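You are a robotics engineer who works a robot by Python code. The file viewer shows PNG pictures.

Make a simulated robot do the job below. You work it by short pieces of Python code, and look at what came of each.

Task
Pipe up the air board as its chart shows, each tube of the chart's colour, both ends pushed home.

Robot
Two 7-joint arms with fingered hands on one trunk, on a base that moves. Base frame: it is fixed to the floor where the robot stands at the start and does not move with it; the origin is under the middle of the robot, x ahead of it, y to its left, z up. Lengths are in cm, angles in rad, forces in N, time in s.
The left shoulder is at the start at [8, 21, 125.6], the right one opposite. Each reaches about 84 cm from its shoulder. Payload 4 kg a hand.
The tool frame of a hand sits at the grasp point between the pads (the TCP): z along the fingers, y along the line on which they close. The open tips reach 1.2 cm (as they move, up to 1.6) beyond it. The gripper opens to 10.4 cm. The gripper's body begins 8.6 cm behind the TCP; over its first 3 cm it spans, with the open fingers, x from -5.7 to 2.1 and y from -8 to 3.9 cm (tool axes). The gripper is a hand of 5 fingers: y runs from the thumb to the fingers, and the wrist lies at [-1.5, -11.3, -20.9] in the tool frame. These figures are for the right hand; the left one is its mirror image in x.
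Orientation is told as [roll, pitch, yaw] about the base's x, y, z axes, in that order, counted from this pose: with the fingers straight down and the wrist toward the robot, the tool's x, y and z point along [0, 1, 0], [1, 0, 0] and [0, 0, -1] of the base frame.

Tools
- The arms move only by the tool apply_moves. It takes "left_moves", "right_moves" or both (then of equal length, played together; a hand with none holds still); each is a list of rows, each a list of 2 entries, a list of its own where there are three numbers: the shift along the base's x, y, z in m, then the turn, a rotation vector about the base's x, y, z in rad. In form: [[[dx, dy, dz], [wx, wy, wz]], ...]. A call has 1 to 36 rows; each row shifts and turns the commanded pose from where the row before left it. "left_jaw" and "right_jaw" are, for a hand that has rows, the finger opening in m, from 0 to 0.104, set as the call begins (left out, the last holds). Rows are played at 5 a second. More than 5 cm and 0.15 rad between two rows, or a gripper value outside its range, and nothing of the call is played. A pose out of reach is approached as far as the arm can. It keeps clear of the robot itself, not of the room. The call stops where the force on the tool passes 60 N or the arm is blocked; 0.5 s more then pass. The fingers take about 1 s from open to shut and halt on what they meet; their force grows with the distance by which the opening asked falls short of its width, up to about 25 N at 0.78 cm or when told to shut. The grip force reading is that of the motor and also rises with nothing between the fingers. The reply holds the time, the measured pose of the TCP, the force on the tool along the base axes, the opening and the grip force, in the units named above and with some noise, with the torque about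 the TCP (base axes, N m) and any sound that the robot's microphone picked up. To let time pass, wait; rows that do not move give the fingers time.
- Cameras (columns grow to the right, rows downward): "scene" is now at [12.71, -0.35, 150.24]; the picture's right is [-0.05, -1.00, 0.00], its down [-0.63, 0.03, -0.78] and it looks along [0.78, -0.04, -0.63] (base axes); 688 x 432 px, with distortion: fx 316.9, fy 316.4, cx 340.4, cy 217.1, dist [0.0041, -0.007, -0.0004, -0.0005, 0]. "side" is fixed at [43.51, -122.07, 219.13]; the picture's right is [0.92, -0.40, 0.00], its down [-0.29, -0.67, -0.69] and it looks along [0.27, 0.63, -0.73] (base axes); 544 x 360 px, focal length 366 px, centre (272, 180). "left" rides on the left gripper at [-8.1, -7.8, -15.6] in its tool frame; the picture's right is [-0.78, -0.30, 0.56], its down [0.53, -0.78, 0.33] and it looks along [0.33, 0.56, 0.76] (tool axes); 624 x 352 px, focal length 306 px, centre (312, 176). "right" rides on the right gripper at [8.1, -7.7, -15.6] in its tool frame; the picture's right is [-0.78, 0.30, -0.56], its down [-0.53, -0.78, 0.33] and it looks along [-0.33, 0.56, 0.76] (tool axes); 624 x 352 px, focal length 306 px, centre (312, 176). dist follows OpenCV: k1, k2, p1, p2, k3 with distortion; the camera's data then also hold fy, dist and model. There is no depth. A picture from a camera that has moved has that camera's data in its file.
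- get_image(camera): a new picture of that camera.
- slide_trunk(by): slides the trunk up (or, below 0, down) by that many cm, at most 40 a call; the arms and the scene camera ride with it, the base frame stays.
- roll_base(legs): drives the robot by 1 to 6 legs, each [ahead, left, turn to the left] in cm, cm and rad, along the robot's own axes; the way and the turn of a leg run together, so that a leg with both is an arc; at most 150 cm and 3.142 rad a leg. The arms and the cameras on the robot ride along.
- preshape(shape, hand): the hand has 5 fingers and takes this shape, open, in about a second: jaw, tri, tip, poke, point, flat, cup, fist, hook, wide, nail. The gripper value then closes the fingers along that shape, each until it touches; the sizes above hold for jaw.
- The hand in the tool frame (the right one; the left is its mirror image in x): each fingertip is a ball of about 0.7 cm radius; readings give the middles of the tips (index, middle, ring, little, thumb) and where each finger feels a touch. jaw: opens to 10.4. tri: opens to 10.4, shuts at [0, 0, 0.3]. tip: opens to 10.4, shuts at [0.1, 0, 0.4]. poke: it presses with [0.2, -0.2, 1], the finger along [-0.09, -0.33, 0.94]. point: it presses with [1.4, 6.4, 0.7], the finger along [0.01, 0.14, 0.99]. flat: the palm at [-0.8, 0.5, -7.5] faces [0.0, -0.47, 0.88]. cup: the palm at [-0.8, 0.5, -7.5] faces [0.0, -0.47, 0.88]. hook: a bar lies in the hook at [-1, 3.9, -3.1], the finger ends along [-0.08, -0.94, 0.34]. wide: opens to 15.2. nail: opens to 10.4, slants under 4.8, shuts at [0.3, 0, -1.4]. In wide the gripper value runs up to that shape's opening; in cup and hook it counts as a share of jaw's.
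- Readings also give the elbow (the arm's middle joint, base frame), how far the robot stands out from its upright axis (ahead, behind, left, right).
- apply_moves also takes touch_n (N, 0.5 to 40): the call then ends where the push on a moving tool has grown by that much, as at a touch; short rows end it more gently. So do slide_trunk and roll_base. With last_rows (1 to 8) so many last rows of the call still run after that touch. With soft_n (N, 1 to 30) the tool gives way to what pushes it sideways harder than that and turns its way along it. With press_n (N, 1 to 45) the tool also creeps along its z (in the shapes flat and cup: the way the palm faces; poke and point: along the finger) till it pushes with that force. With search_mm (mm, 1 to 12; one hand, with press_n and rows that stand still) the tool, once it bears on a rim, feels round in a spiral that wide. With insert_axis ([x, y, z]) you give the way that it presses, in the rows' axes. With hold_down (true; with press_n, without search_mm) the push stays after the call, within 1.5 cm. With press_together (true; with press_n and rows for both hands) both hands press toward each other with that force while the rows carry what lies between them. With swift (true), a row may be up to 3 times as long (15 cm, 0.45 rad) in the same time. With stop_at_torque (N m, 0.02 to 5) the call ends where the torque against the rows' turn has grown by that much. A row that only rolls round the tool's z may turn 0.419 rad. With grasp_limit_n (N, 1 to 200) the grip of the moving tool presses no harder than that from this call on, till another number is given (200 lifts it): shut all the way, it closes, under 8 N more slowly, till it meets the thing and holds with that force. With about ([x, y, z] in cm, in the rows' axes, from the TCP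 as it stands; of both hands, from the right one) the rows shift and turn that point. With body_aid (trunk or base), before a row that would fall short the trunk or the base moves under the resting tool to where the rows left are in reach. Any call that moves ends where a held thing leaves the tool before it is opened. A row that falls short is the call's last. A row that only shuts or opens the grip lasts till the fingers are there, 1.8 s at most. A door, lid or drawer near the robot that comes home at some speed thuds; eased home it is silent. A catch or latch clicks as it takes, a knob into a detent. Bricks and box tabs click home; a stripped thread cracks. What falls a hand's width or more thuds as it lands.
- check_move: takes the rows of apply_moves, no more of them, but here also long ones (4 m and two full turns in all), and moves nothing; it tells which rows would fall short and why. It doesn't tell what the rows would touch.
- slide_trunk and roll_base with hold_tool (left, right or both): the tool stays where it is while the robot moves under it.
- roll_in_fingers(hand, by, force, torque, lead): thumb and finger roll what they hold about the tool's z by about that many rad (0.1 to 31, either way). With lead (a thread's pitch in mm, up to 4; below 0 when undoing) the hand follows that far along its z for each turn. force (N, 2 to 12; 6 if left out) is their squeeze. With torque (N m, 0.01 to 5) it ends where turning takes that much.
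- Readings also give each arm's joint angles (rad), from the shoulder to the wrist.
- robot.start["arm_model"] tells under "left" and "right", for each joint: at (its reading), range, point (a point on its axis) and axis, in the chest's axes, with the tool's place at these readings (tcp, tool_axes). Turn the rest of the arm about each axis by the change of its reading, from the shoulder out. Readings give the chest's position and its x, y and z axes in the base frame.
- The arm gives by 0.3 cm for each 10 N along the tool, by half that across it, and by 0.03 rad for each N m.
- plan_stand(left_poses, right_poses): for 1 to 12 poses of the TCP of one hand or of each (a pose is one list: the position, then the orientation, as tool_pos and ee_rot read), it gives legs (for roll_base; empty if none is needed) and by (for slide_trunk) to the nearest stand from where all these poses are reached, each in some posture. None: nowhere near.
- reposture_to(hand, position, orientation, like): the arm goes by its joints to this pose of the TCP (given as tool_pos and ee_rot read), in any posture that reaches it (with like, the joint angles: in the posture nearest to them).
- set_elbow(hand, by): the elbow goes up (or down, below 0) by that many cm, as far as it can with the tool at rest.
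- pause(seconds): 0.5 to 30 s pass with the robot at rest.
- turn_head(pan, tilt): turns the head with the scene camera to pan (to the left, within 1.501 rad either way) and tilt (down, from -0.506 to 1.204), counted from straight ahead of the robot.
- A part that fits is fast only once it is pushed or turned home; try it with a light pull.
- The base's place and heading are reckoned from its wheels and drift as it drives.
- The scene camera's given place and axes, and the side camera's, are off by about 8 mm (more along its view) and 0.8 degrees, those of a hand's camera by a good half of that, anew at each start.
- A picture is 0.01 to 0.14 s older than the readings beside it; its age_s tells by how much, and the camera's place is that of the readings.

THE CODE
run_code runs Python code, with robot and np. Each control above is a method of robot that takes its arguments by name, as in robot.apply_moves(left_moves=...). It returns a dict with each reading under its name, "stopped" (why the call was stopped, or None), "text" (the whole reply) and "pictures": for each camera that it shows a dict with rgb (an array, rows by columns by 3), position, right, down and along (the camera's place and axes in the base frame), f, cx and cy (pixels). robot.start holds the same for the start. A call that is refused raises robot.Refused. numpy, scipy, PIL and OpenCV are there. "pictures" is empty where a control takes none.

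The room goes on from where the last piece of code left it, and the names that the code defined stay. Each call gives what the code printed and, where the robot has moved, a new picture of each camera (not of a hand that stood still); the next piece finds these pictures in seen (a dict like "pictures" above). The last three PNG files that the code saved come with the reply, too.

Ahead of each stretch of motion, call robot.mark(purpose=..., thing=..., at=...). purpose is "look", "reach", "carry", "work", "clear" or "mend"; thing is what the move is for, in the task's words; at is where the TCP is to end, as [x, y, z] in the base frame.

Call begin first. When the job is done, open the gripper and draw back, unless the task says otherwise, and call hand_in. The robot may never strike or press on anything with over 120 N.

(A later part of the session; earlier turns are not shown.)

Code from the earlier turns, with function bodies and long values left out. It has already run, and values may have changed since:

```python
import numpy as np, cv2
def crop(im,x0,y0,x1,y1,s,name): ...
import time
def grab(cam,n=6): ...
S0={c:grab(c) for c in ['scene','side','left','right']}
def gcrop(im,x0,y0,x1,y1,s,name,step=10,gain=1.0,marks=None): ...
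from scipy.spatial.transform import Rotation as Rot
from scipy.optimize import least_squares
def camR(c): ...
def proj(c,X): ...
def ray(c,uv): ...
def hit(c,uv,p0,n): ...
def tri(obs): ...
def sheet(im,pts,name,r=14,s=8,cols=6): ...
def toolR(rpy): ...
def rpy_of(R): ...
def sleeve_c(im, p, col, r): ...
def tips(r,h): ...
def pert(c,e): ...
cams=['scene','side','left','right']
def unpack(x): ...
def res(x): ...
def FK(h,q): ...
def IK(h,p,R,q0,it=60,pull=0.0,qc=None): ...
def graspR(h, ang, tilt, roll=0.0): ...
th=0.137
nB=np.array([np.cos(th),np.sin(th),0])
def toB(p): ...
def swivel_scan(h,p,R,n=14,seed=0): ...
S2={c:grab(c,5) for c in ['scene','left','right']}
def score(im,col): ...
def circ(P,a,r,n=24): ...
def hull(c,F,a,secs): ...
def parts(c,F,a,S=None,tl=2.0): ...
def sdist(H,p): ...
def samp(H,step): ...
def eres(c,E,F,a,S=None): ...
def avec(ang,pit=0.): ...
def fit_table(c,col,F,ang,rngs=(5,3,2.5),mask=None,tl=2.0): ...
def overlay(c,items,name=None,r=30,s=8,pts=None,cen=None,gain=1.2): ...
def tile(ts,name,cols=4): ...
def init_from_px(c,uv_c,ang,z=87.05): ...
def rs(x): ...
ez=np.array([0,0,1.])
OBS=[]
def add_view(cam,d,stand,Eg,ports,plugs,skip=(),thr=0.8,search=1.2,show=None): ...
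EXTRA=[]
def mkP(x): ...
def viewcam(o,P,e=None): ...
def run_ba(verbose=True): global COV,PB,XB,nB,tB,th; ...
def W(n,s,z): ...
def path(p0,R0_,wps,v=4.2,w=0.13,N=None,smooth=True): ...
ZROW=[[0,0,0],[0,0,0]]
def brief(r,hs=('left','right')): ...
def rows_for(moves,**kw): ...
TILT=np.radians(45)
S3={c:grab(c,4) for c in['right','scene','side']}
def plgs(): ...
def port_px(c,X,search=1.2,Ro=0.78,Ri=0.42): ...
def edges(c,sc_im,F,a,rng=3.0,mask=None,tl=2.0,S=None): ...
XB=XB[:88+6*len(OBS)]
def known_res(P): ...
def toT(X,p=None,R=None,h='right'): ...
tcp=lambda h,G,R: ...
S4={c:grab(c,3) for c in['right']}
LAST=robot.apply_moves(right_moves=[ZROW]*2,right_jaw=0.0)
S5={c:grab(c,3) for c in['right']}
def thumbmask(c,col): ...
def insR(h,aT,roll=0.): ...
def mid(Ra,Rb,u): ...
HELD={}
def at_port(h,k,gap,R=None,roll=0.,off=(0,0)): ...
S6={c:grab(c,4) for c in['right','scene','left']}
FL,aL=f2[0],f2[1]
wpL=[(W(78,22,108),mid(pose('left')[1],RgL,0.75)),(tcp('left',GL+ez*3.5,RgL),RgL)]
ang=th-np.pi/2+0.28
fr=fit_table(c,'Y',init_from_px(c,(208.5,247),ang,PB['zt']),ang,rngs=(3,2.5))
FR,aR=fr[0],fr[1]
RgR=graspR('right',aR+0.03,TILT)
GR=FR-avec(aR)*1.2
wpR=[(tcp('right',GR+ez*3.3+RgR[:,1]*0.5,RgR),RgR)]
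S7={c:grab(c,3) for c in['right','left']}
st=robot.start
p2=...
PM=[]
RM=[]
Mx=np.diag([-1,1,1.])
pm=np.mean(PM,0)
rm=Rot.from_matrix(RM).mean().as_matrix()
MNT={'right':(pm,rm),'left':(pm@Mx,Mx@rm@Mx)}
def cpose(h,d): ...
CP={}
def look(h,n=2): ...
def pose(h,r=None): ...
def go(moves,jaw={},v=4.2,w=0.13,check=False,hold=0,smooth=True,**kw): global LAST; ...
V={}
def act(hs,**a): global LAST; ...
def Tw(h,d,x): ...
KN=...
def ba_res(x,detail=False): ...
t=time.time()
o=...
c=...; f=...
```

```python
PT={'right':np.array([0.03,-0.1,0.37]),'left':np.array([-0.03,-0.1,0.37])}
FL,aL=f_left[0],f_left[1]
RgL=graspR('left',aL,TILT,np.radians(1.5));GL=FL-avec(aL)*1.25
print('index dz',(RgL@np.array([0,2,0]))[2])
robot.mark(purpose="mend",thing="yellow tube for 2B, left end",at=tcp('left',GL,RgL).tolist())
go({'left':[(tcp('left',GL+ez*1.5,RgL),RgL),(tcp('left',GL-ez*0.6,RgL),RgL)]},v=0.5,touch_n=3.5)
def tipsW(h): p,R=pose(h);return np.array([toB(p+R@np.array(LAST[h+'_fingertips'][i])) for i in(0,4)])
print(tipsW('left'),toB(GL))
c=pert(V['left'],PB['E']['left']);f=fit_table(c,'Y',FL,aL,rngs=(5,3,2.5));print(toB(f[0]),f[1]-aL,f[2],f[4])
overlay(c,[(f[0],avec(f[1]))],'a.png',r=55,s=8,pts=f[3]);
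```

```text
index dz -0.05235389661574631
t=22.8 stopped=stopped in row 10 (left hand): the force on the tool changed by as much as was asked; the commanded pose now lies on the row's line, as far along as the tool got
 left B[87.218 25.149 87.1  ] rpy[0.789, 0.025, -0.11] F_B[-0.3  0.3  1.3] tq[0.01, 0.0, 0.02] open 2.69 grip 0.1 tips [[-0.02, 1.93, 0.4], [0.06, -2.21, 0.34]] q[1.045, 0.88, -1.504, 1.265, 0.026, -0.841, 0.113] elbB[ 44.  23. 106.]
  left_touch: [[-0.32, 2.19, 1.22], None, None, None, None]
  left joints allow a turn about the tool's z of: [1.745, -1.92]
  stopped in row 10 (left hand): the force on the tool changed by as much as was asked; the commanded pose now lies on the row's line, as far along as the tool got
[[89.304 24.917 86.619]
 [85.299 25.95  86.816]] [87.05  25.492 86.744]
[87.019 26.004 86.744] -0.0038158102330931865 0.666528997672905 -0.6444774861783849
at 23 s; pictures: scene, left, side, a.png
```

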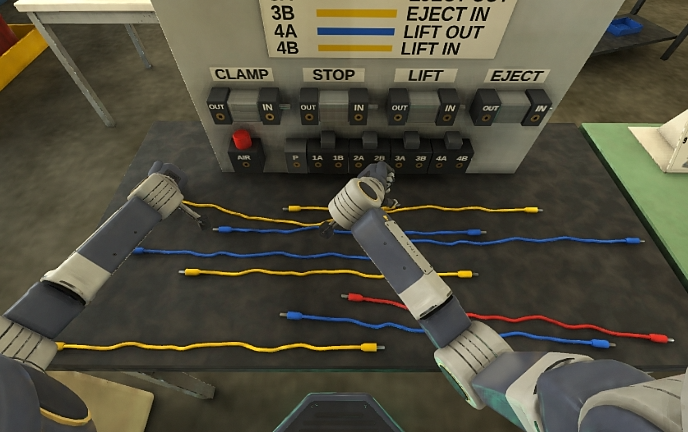

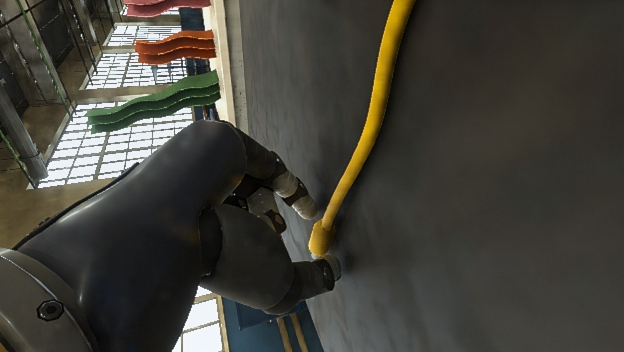

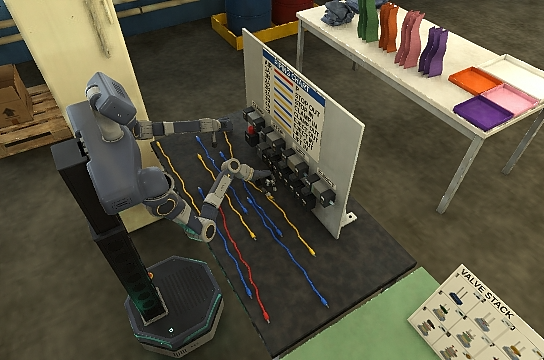

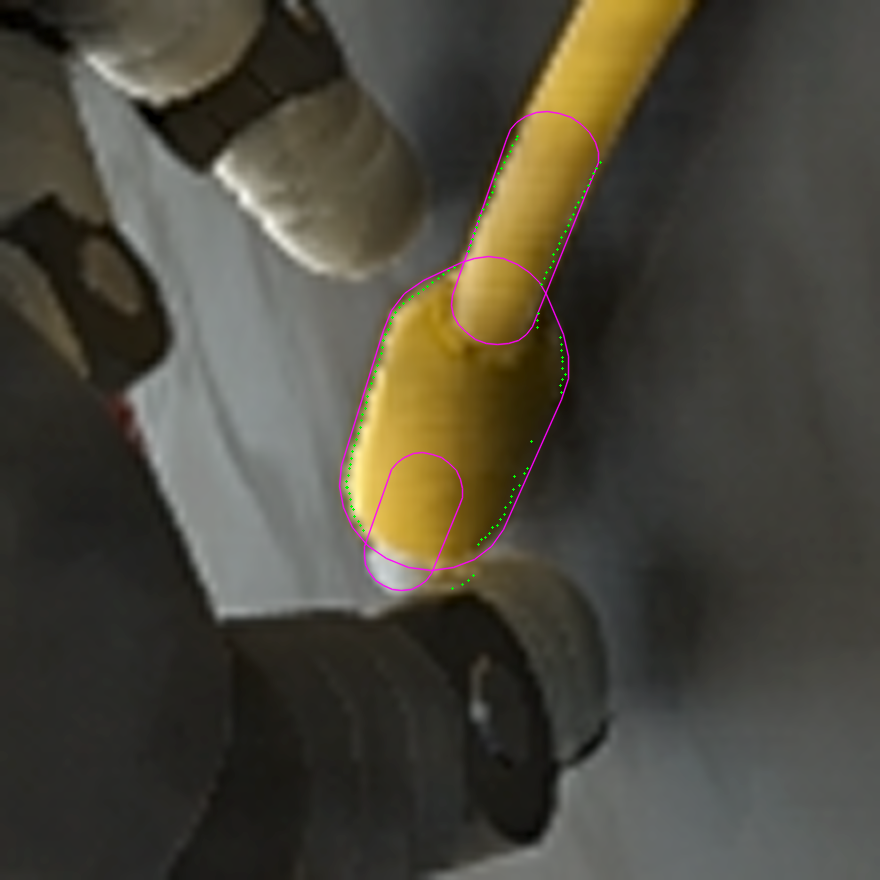

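```python
V0L=V['left']
robot.mark(purpose="mend",thing="yellow tube for 2B, left end",at=pose('left')[0].tolist())
act(['left'],left_moves=[ZROW]*4,left_jaw=0.0,press_n=5,insert_axis=[0,0,-1],grasp_limit_n=8)
print(tipsW('left'))
VA=V['left']
gcrop(VA['rgb'],260,170,380,290,8,'a.png',step=20,gain=1.5);
```

```text
t=25.1 stopped=None
 left B[87.223 25.189 87.15 ] rpy[0.793, 0.022, -0.112] F_B[1.2 1.1 4.4] tq[0.01, -0.04, -0.02] open 0.72 grip 8.2 tips [[-0.11, 1.1, 0.4], [-0.02, -1.26, 0.29]] q[1.047, 0.878, -1.503, 1.265, 0.019, -0.838, 0.113] elbB[ 44.  23. 106.]
  left_mean force: [1.22, 0.7, 4.45]
  left_touch: [[-0.17, 0.89, 0.73], None, None, None, [-0.04, -0.75, 0.43]]
  right_mean force: [0.04, -0.05, -0.25]
  left joints allow a turn about the tool's z of: [1.745, -1.92]
[[88.37  25.071 86.823]
 [86.082 25.635 87.01 ]]
at 25 s; pictures: scene, left, side, a.png
```

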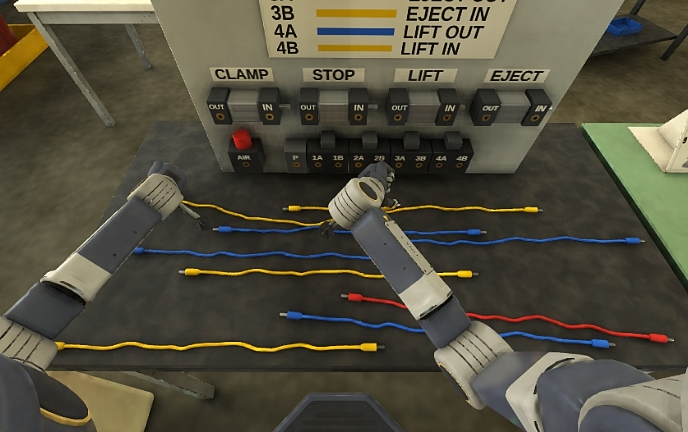

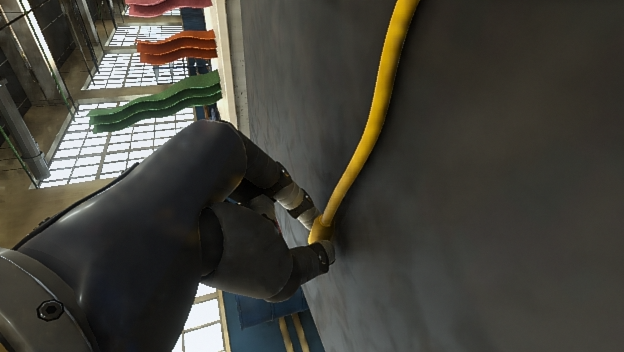

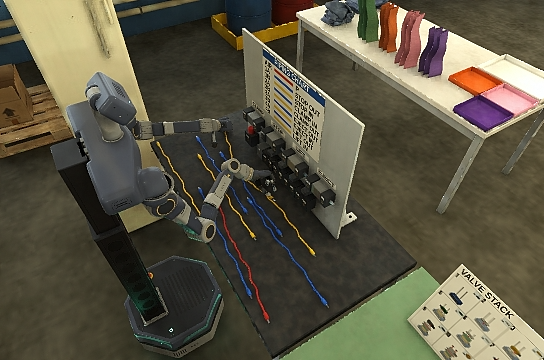

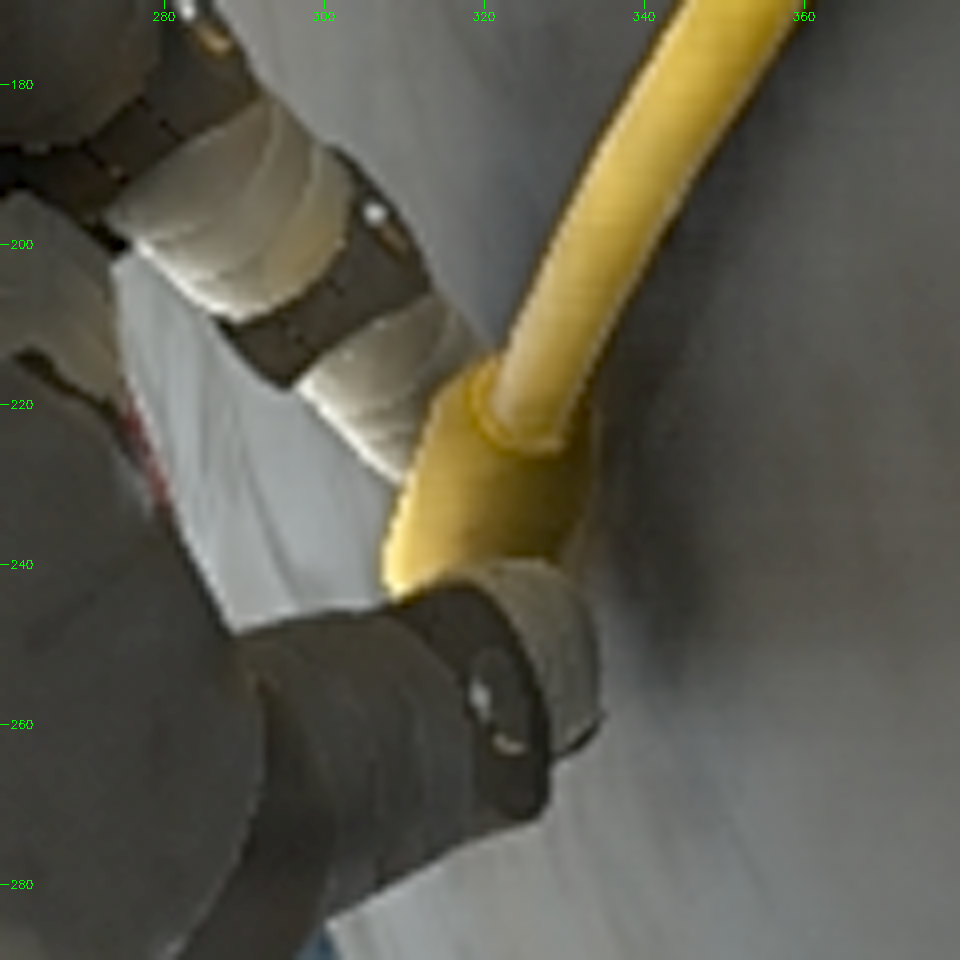

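```python
p,R=pose('left')
robot.mark(purpose="mend",thing="yellow tube for 2B, left end",at=(p+ez*2).tolist())
go({'left':[(p+ez*2.0,R)]},v=0.8)
VB=V['left']
r=robot.pause(seconds=2);LAST=r;brief(r,['left']);VC=look('left')
tile([gcrop(x['rgb'],280,190,360,280,7,None,step=20,gain=1.5) for x in(VA,VB,VC)],'a.png')
```

```text
t=26.5 stopped=None
 left B[87.297 24.926 89.11 ] rpy[0.792, 0.025, -0.11] F_B[-0.1  0.2  0. ] tq[-0.02, -0.01, 0.02] open 0.86 grip 3.7 tips [[-0.08, 1.19, 0.32], [-0.02, -1.26, 0.29]] q[1.056, 0.904, -1.489, 1.312, 0.065, -0.883, 0.08] elbB[ 45.  24. 107.]
  left_touch: [[-0.15, 0.7, 0.54], None, None, None, [-0.12, -0.72, 0.39]]
  left joints allow a turn about the tool's z of: [1.92, -2.094]
t=28.6 stopped=None
 left B[87.297 24.926 89.08 ] rpy[0.79, 0.025, -0.11] F_B[-0.4 -0.1 -0.2] tq[0.02, 0.02, -0.02] open 0.86 grip 3.3 tips [[-0.08, 1.19, 0.32], [-0.02, -1.26, 0.29]] q[1.056, 0.904, -1.491, 1.312, 0.065, -0.883, 0.08] elbB[ 45.  24. 107.]
  left_mean force: [0.07, 0.01, -0.23]
  left_touch: [[-0.1, 0.65, 0.63], None, None, None, [-0.09, -0.7, 0.37]]
  right_mean force: [0.0, 0.04, 0.0]
at 29 s; pictures: scene, left, side, a.png
```

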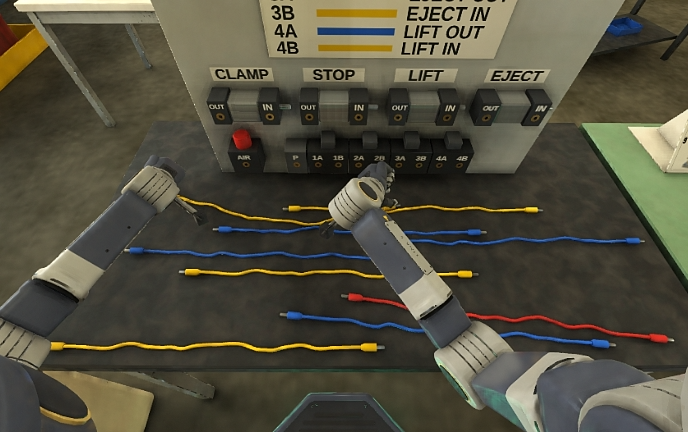

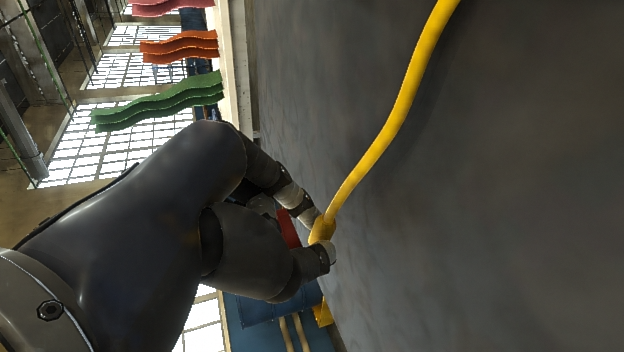

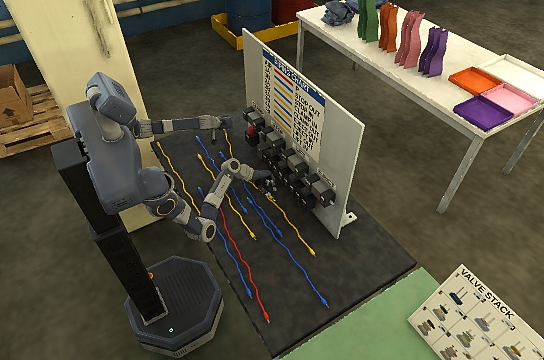

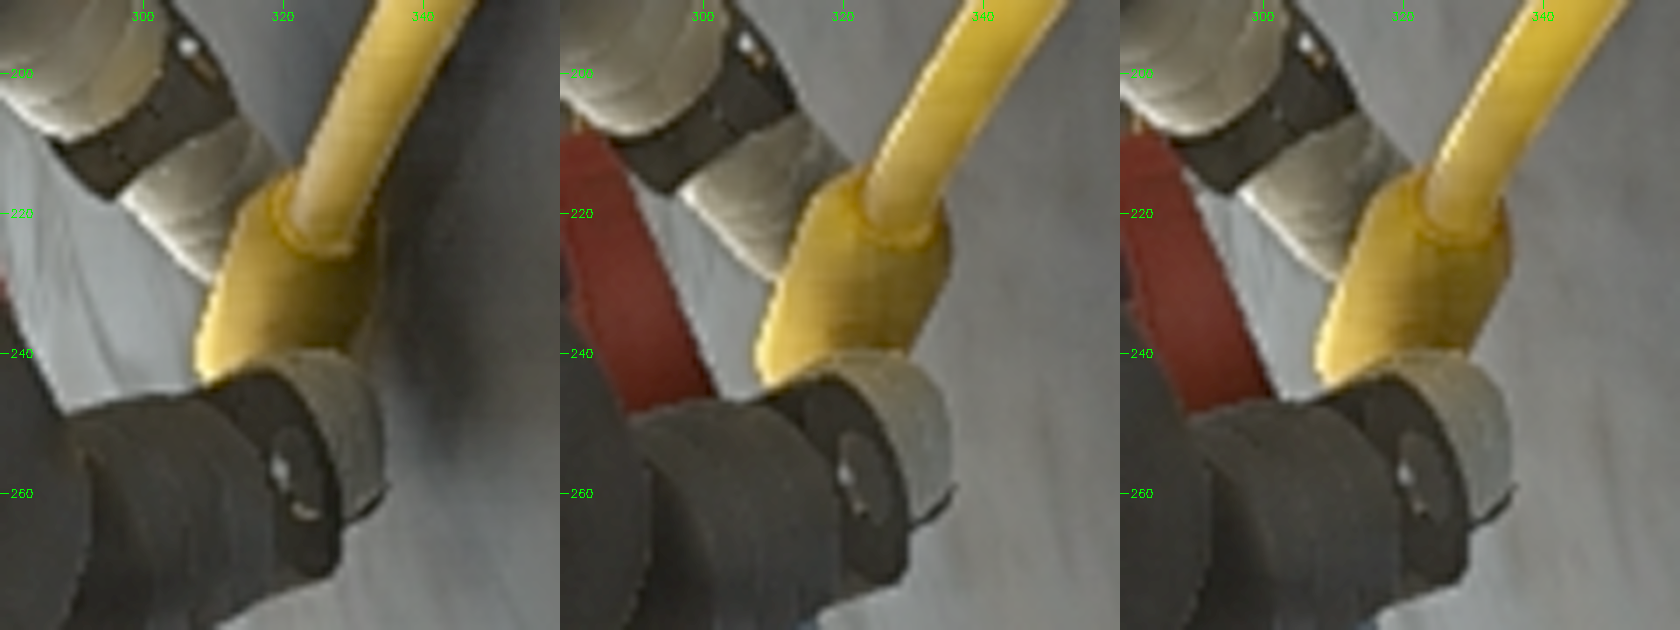

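```python
robot.mark(purpose="mend",thing="yellow tube for 2B, left end",at=pose('left')[0].tolist())
act(['left'],left_moves=[ZROW]*5,left_jaw=0.0,grasp_limit_n=15)
VD=V['left']
r=robot.pause(seconds=1.5);LAST=r;brief(r,['left']);VE=look('left')
tile([gcrop(x['rgb'],280,190,360,280,7,None,step=20,gain=1.5) for x in(VC,VD,VE)],'a.png')
```

```text
t=29.6 stopped=None
 left B[87.297 24.926 89.08 ] rpy[0.79, 0.025, -0.11] F_B[-0.2 -0.8 -0.6] tq[-0.02, -0.02, 0.0] open 0.58 grip 7.0 tips [[-0.08, 1.13, 0.48], [-0.02, -1.26, 0.29]] q[1.056, 0.904, -1.491, 1.312, 0.065, -0.883, 0.08] elbB[ 45.  24. 107.]
  left_mean force: [-0.01, 0.16, -0.3]
  left_touch: [[-0.19, 0.53, 0.48], None, None, None, [-0.11, -0.68, 0.5]]
  right_mean force: [0.23, -0.43, 0.01]
  left joints allow a turn about the tool's z of: [1.92, -2.094]
t=31.1 stopped=None
 left B[87.297 24.926 89.08 ] rpy[0.79, 0.025, -0.11] F_B[-0.1 -0.5 -0.4] tq[-0.03, 0.0, -0.03] open 0.58 grip 6.7 tips [[-0.08, 1.13, 0.48], [-0.02, -1.26, 0.29]] q[1.056, 0.904, -1.491, 1.312, 0.065, -0.883, 0.08] elbB[ 45.  24. 107.]
  left_mean force: [0.0, 0.07, -0.11]
  left_touch: [[-0.22, 0.61, 0.48], None, None, None, [-0.12, -0.71, 0.43]]
  right_mean force: [-0.17, -0.03, -0.09]
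at 31 s; pictures: scene, left, side, a.png
```

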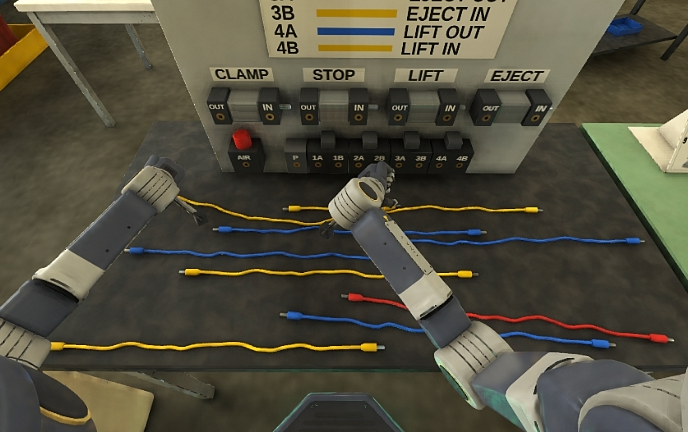

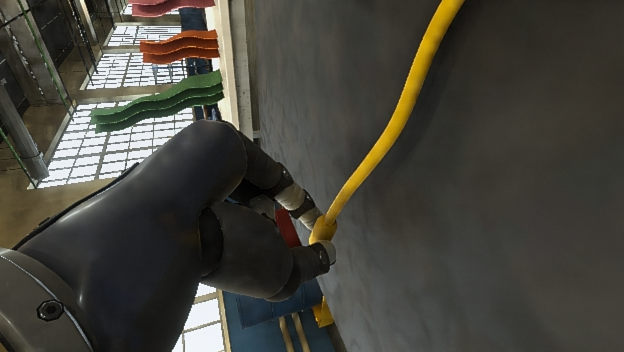

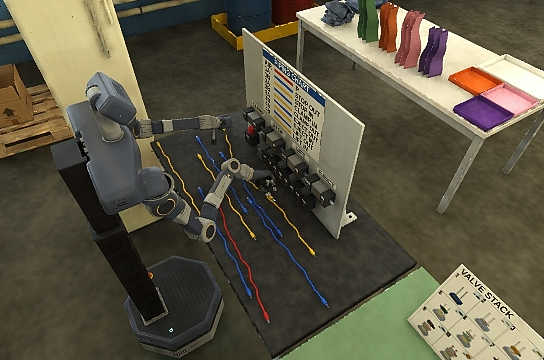

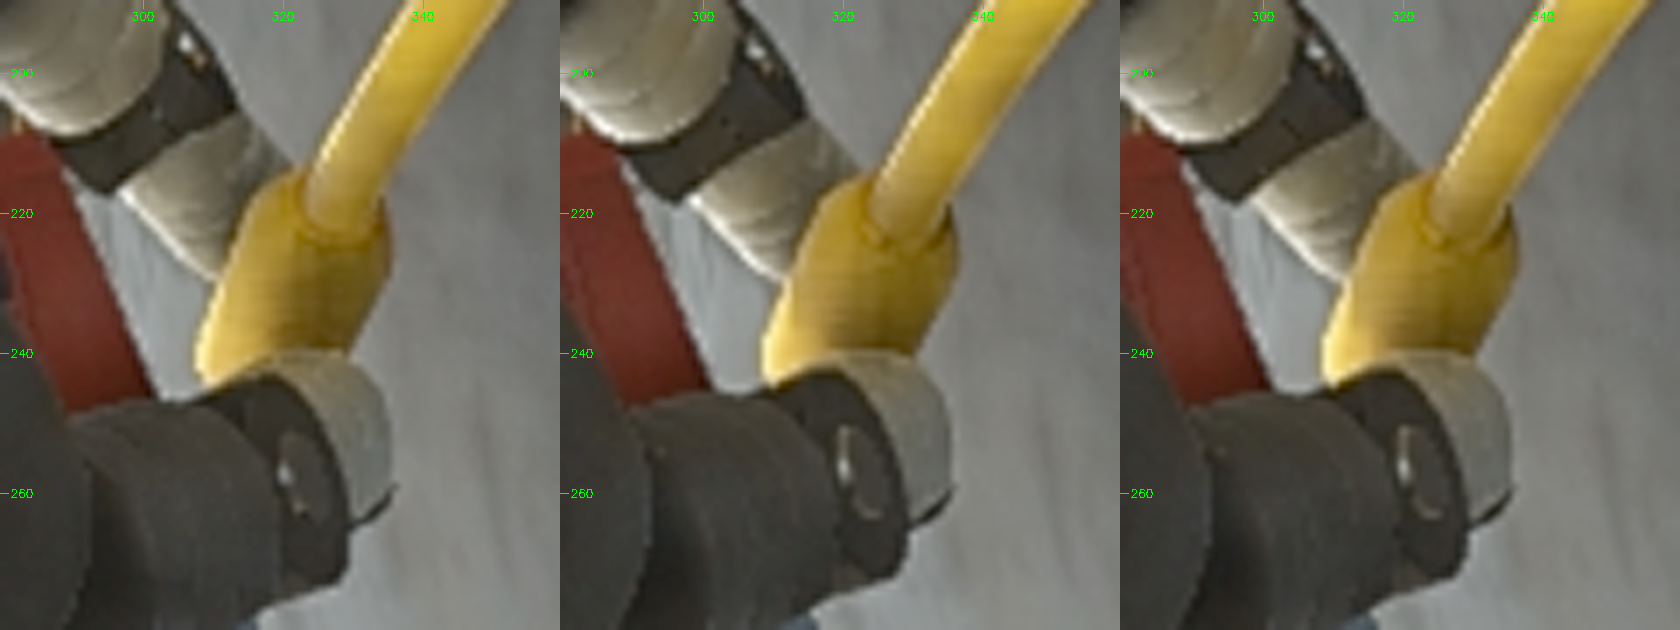

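```python
def toolcam(h):
    pm,rm=MNT[h];c=dict(position=pm.copy(),right=rm[0],down=rm[1],along=rm[2],f=305.9,cx=312.,cy=176.)
    return pert(c,PB['E'][h])
def hand_pose(h,x):
    # x: tilt, yaw(y comp), y at pinch, offset (down), front distance
    sx=1 if h=='left' else -1
    t=x[0];a=np.array([sx*np.cos(t)*np.cos(x[1]),np.sin(x[1]),np.sin(t)*np.cos(x[1])]);dn=np.array([-sx*np.sin(t),0,np.cos(t)])
    G=np.array([-sx*0.06,x[2],0.37])+dn*x[3]
    return G+a*x[4],a
def fit_hand(h,d,col,x0,sig=(0.5,0.05,0.03,0.5,0.5),rngs=(6,4,3,2.5),mask=None,tl=1.5):
    c=toolcam(h);c['rgb']=d['rgb'];s=score(d['rgb'],col);x=np.r_[x0,-0.2];x0=np.array(x0,float)
    for rg in rngs:
        E=edges(c,s,*hand_pose(h,x),rg,mask,tl)
        so=least_squares(lambda x:np.r_[(eres(c,E,*hand_pose(h,x))-x[5])/0.4/3,(x[:5]-x0)/np.array(sig),(x[5]+0.2)/0.2],x,loss='soft_l1',f_scale=0.4);x=so.x
    sd_=np.sqrt(np.diag(np.linalg.pinv(so.jac.T@so.jac)))
    return x,sd_,overlay(c,[hand_pose(h,x)],r=40,s=7,pts=E,gain=1.5)
mL=np.zeros((352,624),np.uint8);cv2.fillPoly(mL,[np.array([(305,243),(312,241),(320,237),(331,236),(338,243),(340,300),(290,300)])],1)
ts=[]
for d in(VA,VC,VE):
    x,sd_,im=fit_hand('left',d,'Y',[0.75,0,-0.05,0.2,1.25],mask=mL);print(np.degrees(x[:2]),x[2:],'sd',np.degrees(sd_[:2]),sd_[2:]);ts.append(im)
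tile(ts,'a.png')
S8={c:grab(c,4) for c in['scene','side']}
p,R=pose('left');F,a=hand_pose('left',x);it=[(p+R@F,R@a)]
tile([overlay(pert(S8[k],PB['E'][k]),it,r=30,s=12,gain=1.4) for k in S8],'b.png')
```

```text
[45.356  1.862] [-0.046  0.16   1.073 -0.275] sd [2.488 3.532] [0.032 0.035 0.149 0.22 ]
[42.634  1.243] [-0.043  0.189  0.962 -0.364] sd [1.853 2.341] [0.038 0.039 0.127 0.192]
[43.793  3.514] [-0.042  0.264  1.015 -0.345] sd [1.738 2.059] [0.038 0.04  0.129 0.18 ]
at 31 s; pictures: a.png, b.png
```

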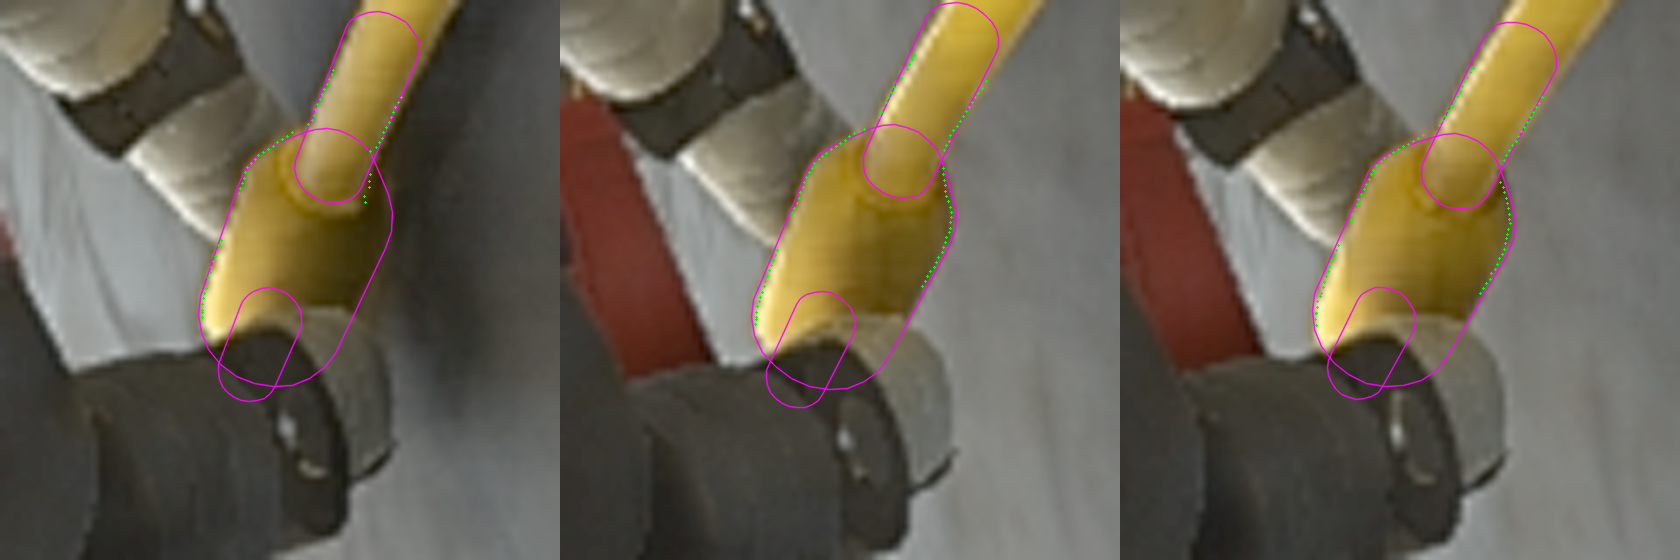

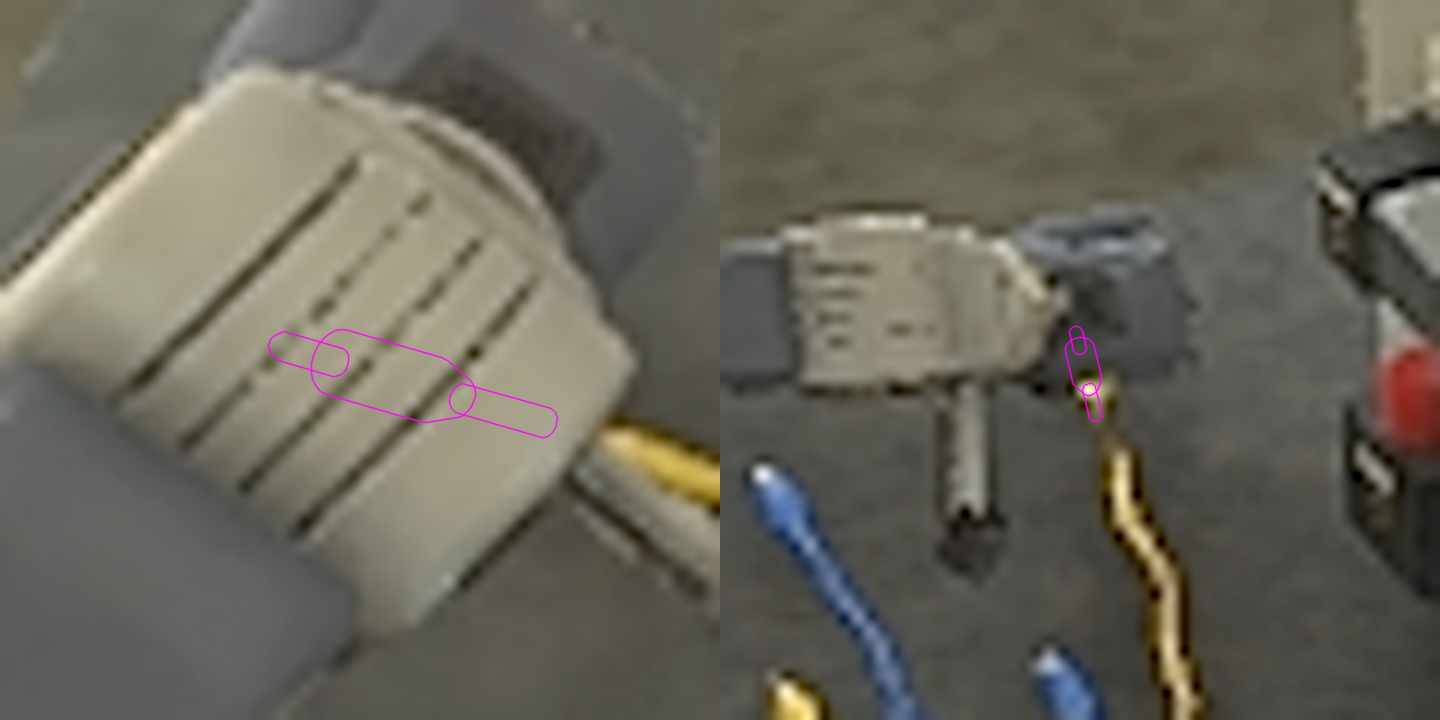

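```python
HELD['left']=dict(x=x[:5].copy(),col='Y')
V['right']=look('right');c=pert(V['right'],PB['E']['right'])
f=fit_table(c,'Y',f_right[0],f_right[1],rngs=(5,3,2.5));print(toB(f[0]),f[1]-f_right[1],f[2],f[4])
FR,aR=f[0],f[1];RgR=graspR('right',aR+0.07,TILT);GR=FR-avec(aR)*1.25;u=avec(aR+np.pi/2)
T=lambda uu,dz:(tcp('right',GR+u*uu+ez*dz,RgR),RgR)
robot.mark(purpose="mend",thing="yellow tube for 2B, right end",at=T(1.9,0.1)[0].tolist())
go({'right':[T(0.5,1.2),T(0.9,0.92),T(1.5,0.85),T(1.9,0.55),T(1.9,-0.5)]},v=0.5,touch_n=3.5,smooth=False)
print(tipsW('right'),toB(GR))
c=pert(V['right'],PB['E']['right']);f=fit_table(c,'Y',FR+u*1.3,aR+0.07,rngs=(8,5,3,2.5));print(toB(f[0]),f[1]-aR,f[2],f[4])
overlay(c,[(f[0],avec(f[1]))],'a.png',r=55,s=8,pts=f[3]);
```

```text
[ 84.326 -32.289  86.744] -0.02178200351037285 0.2704855263494803 -0.059815783062497796
t=33.8 stopped=stopped in row 11 (right hand): the force on the tool changed by as much as was asked; the commanded pose now lies on the row's line, as far along as the tool got
 right B[ 85.629 -30.289  87.2  ] rpy[-0.784, 0.006, 0.482] F_B[-0.7 -0.8  1.3] tq[-0.01, 0.04, 0.03] open 2.50 grip 0.0 tips [[0.02, 1.98, 0.47], [-0.05, -2.27, 0.29]] q[-0.164, 0.464, -0.48, 1.267, -0.649, -1.208, 0.122] elbB[ 46. -39.  98.]
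  left_touch: [[-0.22, 0.53, 0.47], None, None, None, [-0.26, -0.73, 0.44]]
  right joints allow a turn about the tool's z of: [1.396, -1.92]
  stopped in row 11 (right hand): the force on the tool changed by as much as was asked; the commanded pose now lies on the row's line, as far along as the tool got
[[ 87.672 -29.86   86.886]
 [ 83.644 -31.216  87.082]] [ 83.99  -31.085  86.744]
[ 85.604 -31.696  86.744] 0.14692649914361966 0.9614572123149387 -0.7474358817253198
at 34 s; pictures: scene, right, side, a.png
```

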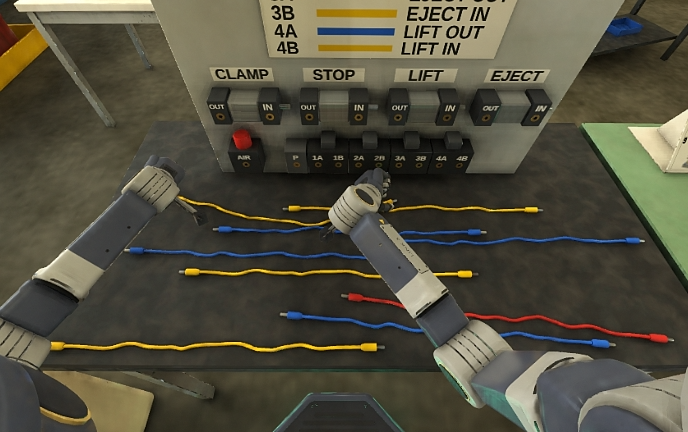

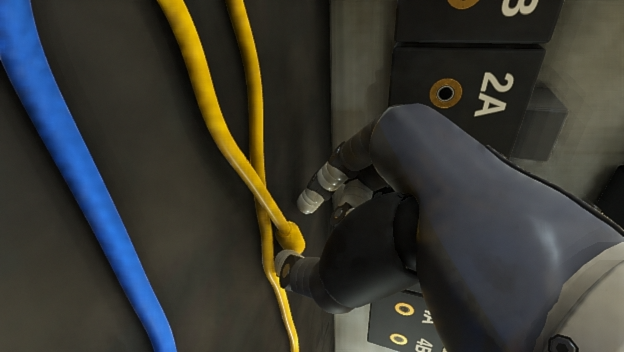

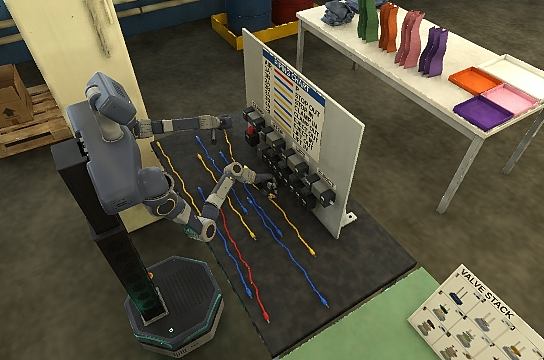

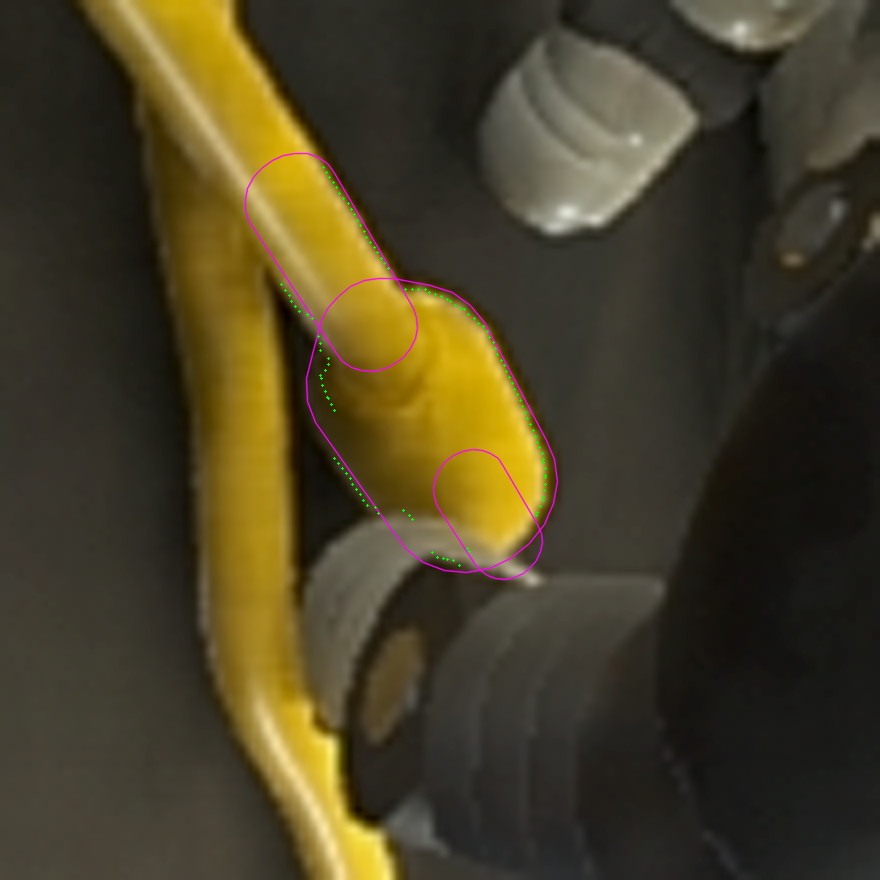

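```python
p,R=pose('right');G0=p+R@PT['right'];aR2=f[1]+0.01
R2=graspR('right',aR2,TILT,np.radians(2));G1=f[0]-avec(aR2)*0.95;G1=G1+avec(aR2+np.pi/2)*0.15;G1[2]=G0[2]
print(toB(G0),toB(G1))
robot.mark(purpose="mend",thing="yellow tube for 2B, right end",at=tcp('right',G1,R2).tolist())
rows=path(p,R,[(tcp('right',G1,R2),R2)],N=2)
act(['right'],right_moves=rows+[ZROW]*3,right_jaw=0.0,press_n=4,insert_axis=[0,0,-1],grasp_limit_n=15)
print(tipsW('right'))
mR=np.zeros((352,624),np.uint8);cv2.fillPoly(mR,[np.array([(277,240),(284,233),(296,232),(305,236),(312,242),(330,300),(270,300)])],1)
x,sd_,im=fit_hand('right',V['right'],'Y',[0.78,0,-0.1,0.2,1.0],mask=mR);print(np.degrees(x[:2]),x[2:],'sd',np.degrees(sd_[:2]),sd_[2:]);tile([im,gcrop(V['right']['rgb'],260,190,340,270,7,None,step=20,gain=1.5)],'a.png')
```

```text
[ 85.687 -30.486  86.959] [ 85.345 -30.769  86.959]
t=35.4 stopped=None
 right B[ 85.482 -30.612  87.46 ] rpy[-0.791, -0.045, 0.569] F_B[ 1.3 -2.   6.1] tq[0.0, -0.1, -0.02] open 0.66 grip 15.5 tips [[0.43, 0.92, 0.62], [-0.11, -1.31, 0.33]] q[-0.105, 0.382, -0.492, 1.356, -0.66, -1.091, 0.063] elbB[ 44. -40.  97.]
  left_mean force: [-0.04, -0.17, -0.22]
  left_touch: [[-0.2, 0.57, 0.43], None, None, None, [-0.24, -0.73, 0.4]]
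  right_mean force: [0.81, -0.58, 3.22]
  right_touch: [[0.51, 0.7, 0.67], None, None, None, [0.13, -0.87, 0.36]]
  right joints allow a turn about the tool's z of: [1.571, -2.094]
[[ 86.341 -30.371  86.455]
 [ 84.367 -31.47   86.951]]
[45.846  1.153] [-0.101  0.192  1.202  0.089] sd [2.153 2.719] [0.03  0.033 0.123 0.25 ]
at 36 s; pictures: scene, right, side, a.png
```

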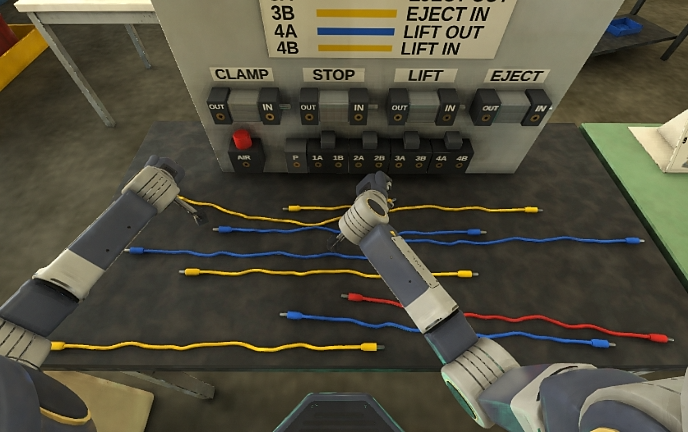

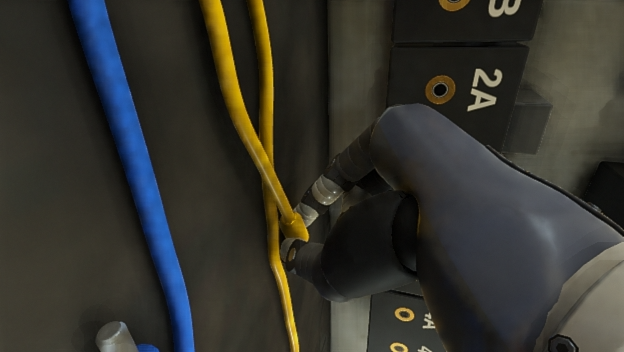

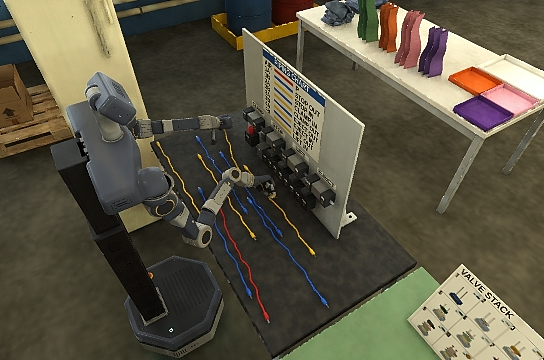

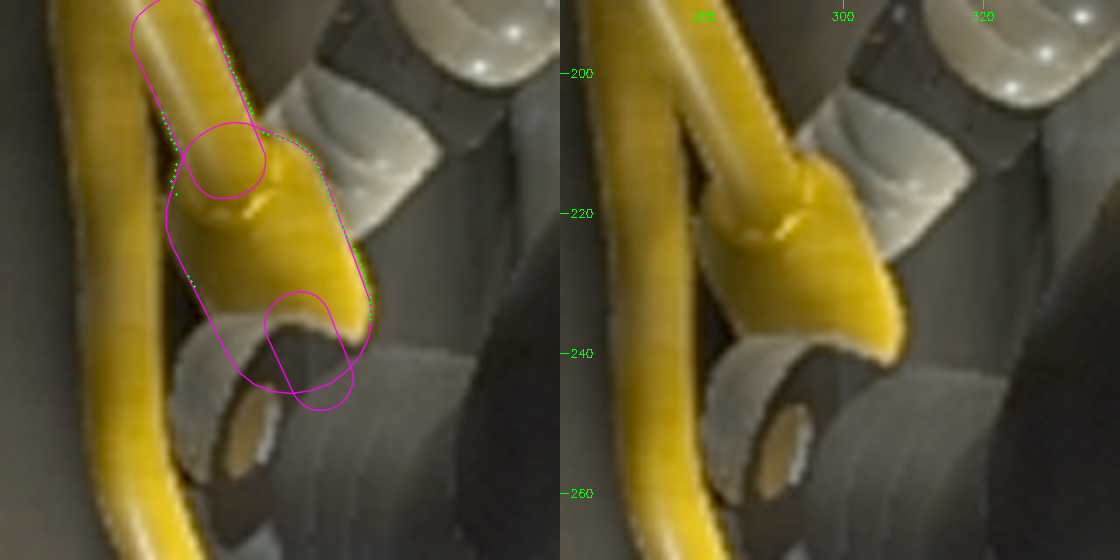

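```python
VR0=V['right'];p,R=pose('right')
robot.mark(purpose="carry",thing="yellow tube to 2B and CLAMP OUT",at=(p+ez*2).tolist())
go({'right':[(p+ez*2.0-nB*0.5,R)]},v=0.8)
x,sd_,im=fit_hand('right',V['right'],'Y',[0.78,0,-0.1,0.2,1.0],mask=mR);print(np.degrees(x[:2]),x[2:],'sd',np.degrees(sd_[:2]),sd_[2:]);tile([gcrop(VR0['rgb'],260,190,340,270,7,None,step=20,gain=1.5),gcrop(V['right']['rgb'],260,190,340,270,7,None,step=20,gain=1.5),im],'a.png')
```

```text
t=36.9 stopped=None
 right B[ 84.772 -30.492  88.9  ] rpy[-0.789, -0.038, 0.57] F_B[-0.6  1.1  0.2] tq[0.04, 0.0, 0.01] open 0.70 grip 15.2 tips [[0.11, 0.92, 0.39], [0.1, -1.31, 0.27]] q[-0.106, 0.38, -0.489, 1.414, -0.639, -1.14, 0.019] elbB[ 44. -40.  97.]
  left_touch: [[-0.25, 0.61, 0.48], None, None, None, [-0.29, -0.73, 0.4]]
  right_touch: [[0.24, 0.54, 0.54], None, None, None, [0.24, -0.83, 0.44]]
  right joints allow a turn about the tool's z of: [1.745, -2.269]
[47.221  2.604] [-0.093  0.271  0.821 -0.245] sd [1.986 2.583] [0.036 0.035 0.144 0.151]
at 37 s; pictures: scene, right, side, a.png
```

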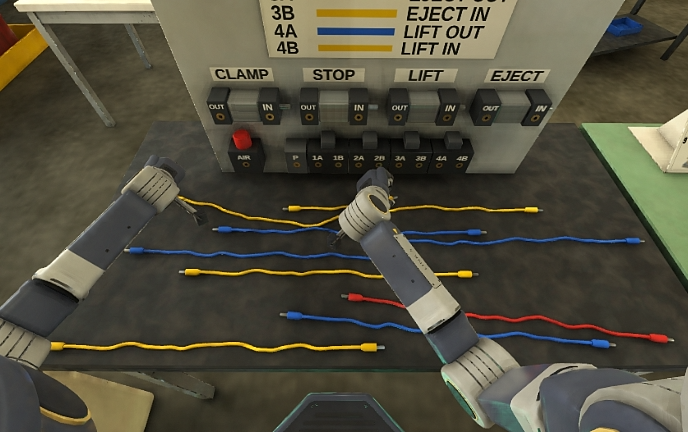

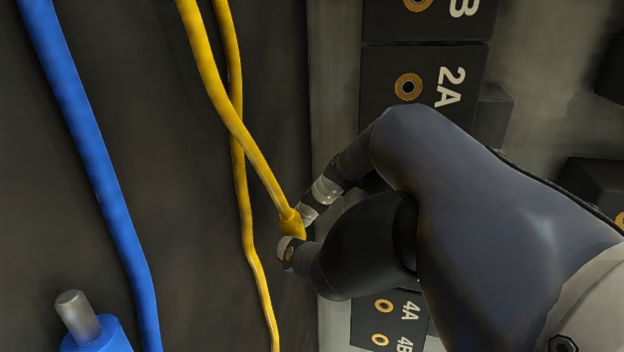

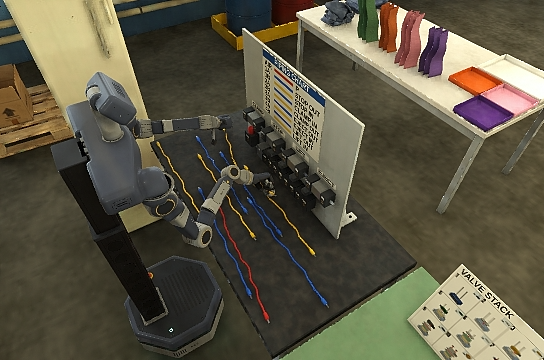

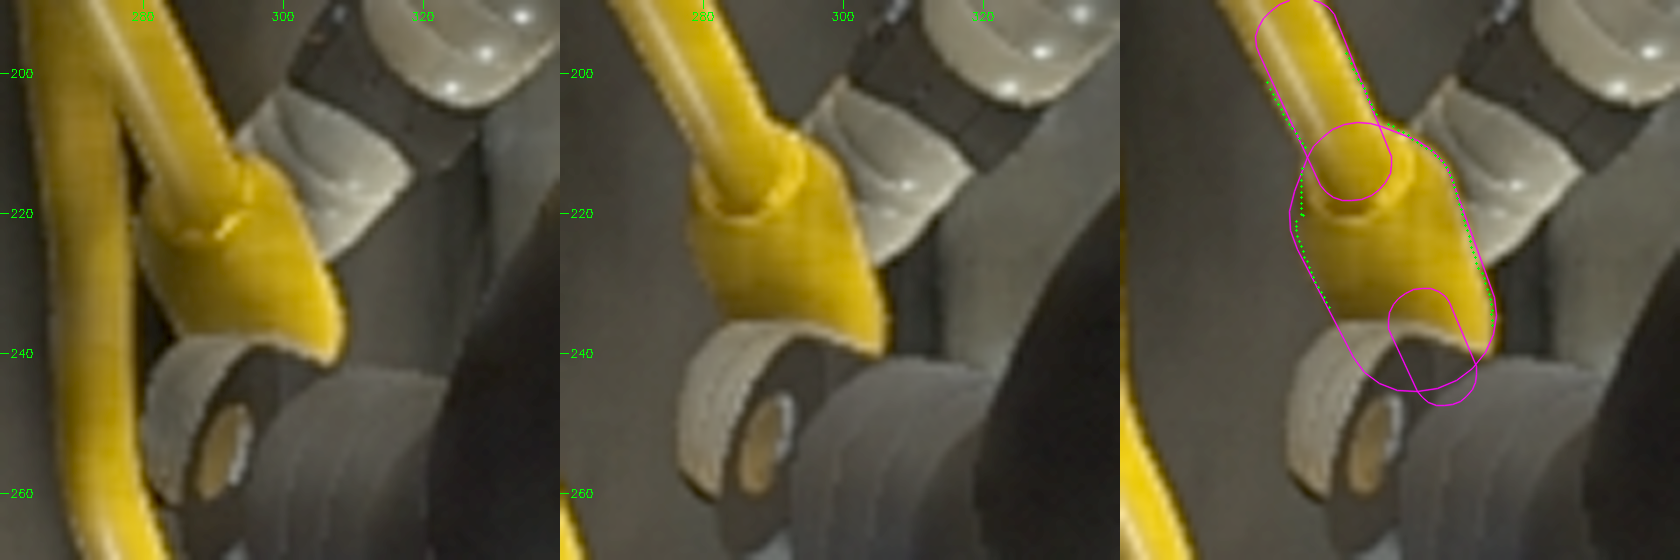

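```python
HELD['right']=dict(x=x[:5].copy(),col='Y')
def hp(h,n,s,z,deg,roll=0.):
    R=graspR(h,th+np.radians(deg),TILT,np.radians(roll));return tcp(h,W(n,s,z),R),R
VL1,VR1=V['left'],V['right']
mv={'left':[hp('left',85.5,21,92,52),hp('left',84,13,95,30)],'right':[hp('right',84,-29.5,91.5,-48),hp('right',83.5,-28,93.5,-28)]}
go(mv,check=True)
robot.mark(purpose="carry",thing="yellow tube to the board",at=mv['right'][-1][0].tolist())
go(mv,v=1.6,w=0.08)
ts=[]
for h,m in[('left',mL),('right',mR)]:
    x,sd_,im=fit_hand(h,V[h],'Y',HELD[h]['x'],mask=m);print(h,np.degrees(x[:2]),x[2:]);ts.append(im)
tile(ts,'a.png')
```

```text
8 rows: every row is in reach
t=40.1 stopped=None
 left B[83.897 12.73  95.17 ] rpy[0.786, 0.0, -0.909] F_B[0.7 0.3 0.5] tq[0.02, 0.02, 0.01] open 0.48 grip 6.9 tips [[-0.08, 1.13, 0.48], [-0.17, -1.18, 0.22]] q[1.279, 1.326, -1.885, 1.681, 0.836, -0.361, -0.506] elbB[ 41.  31. 119.]
 right B[ 83.255 -27.845  93.81 ] rpy[-0.778, -0.001, 1.221] F_B[-0.1 -0.2  0.4] tq[0.01, -0.03, -0.01] open 0.68 grip 15.2 tips [[0.11, 0.92, 0.39], [0.1, -1.31, 0.27]] q[0.162, 0.283, -0.504, 1.737, 0.096, -1.014, -0.965] elbB[ 41. -42.  96.]
  left_touch: [[-0.22, 0.58, 0.48], None, None, None, [-0.18, -0.66, 0.41]]
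  right_touch: [[0.12, 0.49, 0.44], None, None, None, [0.08, -0.79, 0.33]]
  left joints allow a turn about the tool's z of: [0.175, -1.222]
  right joints allow a turn about the tool's z of: [3.491, -3.491]
left [31.055  4.102] [-0.038  0.399  0.977 -0.314]
right [44.468  3.483] [-0.088  0.187  0.739 -0.258]
at 44 s; pictures: scene, right, left, side, a.png
```

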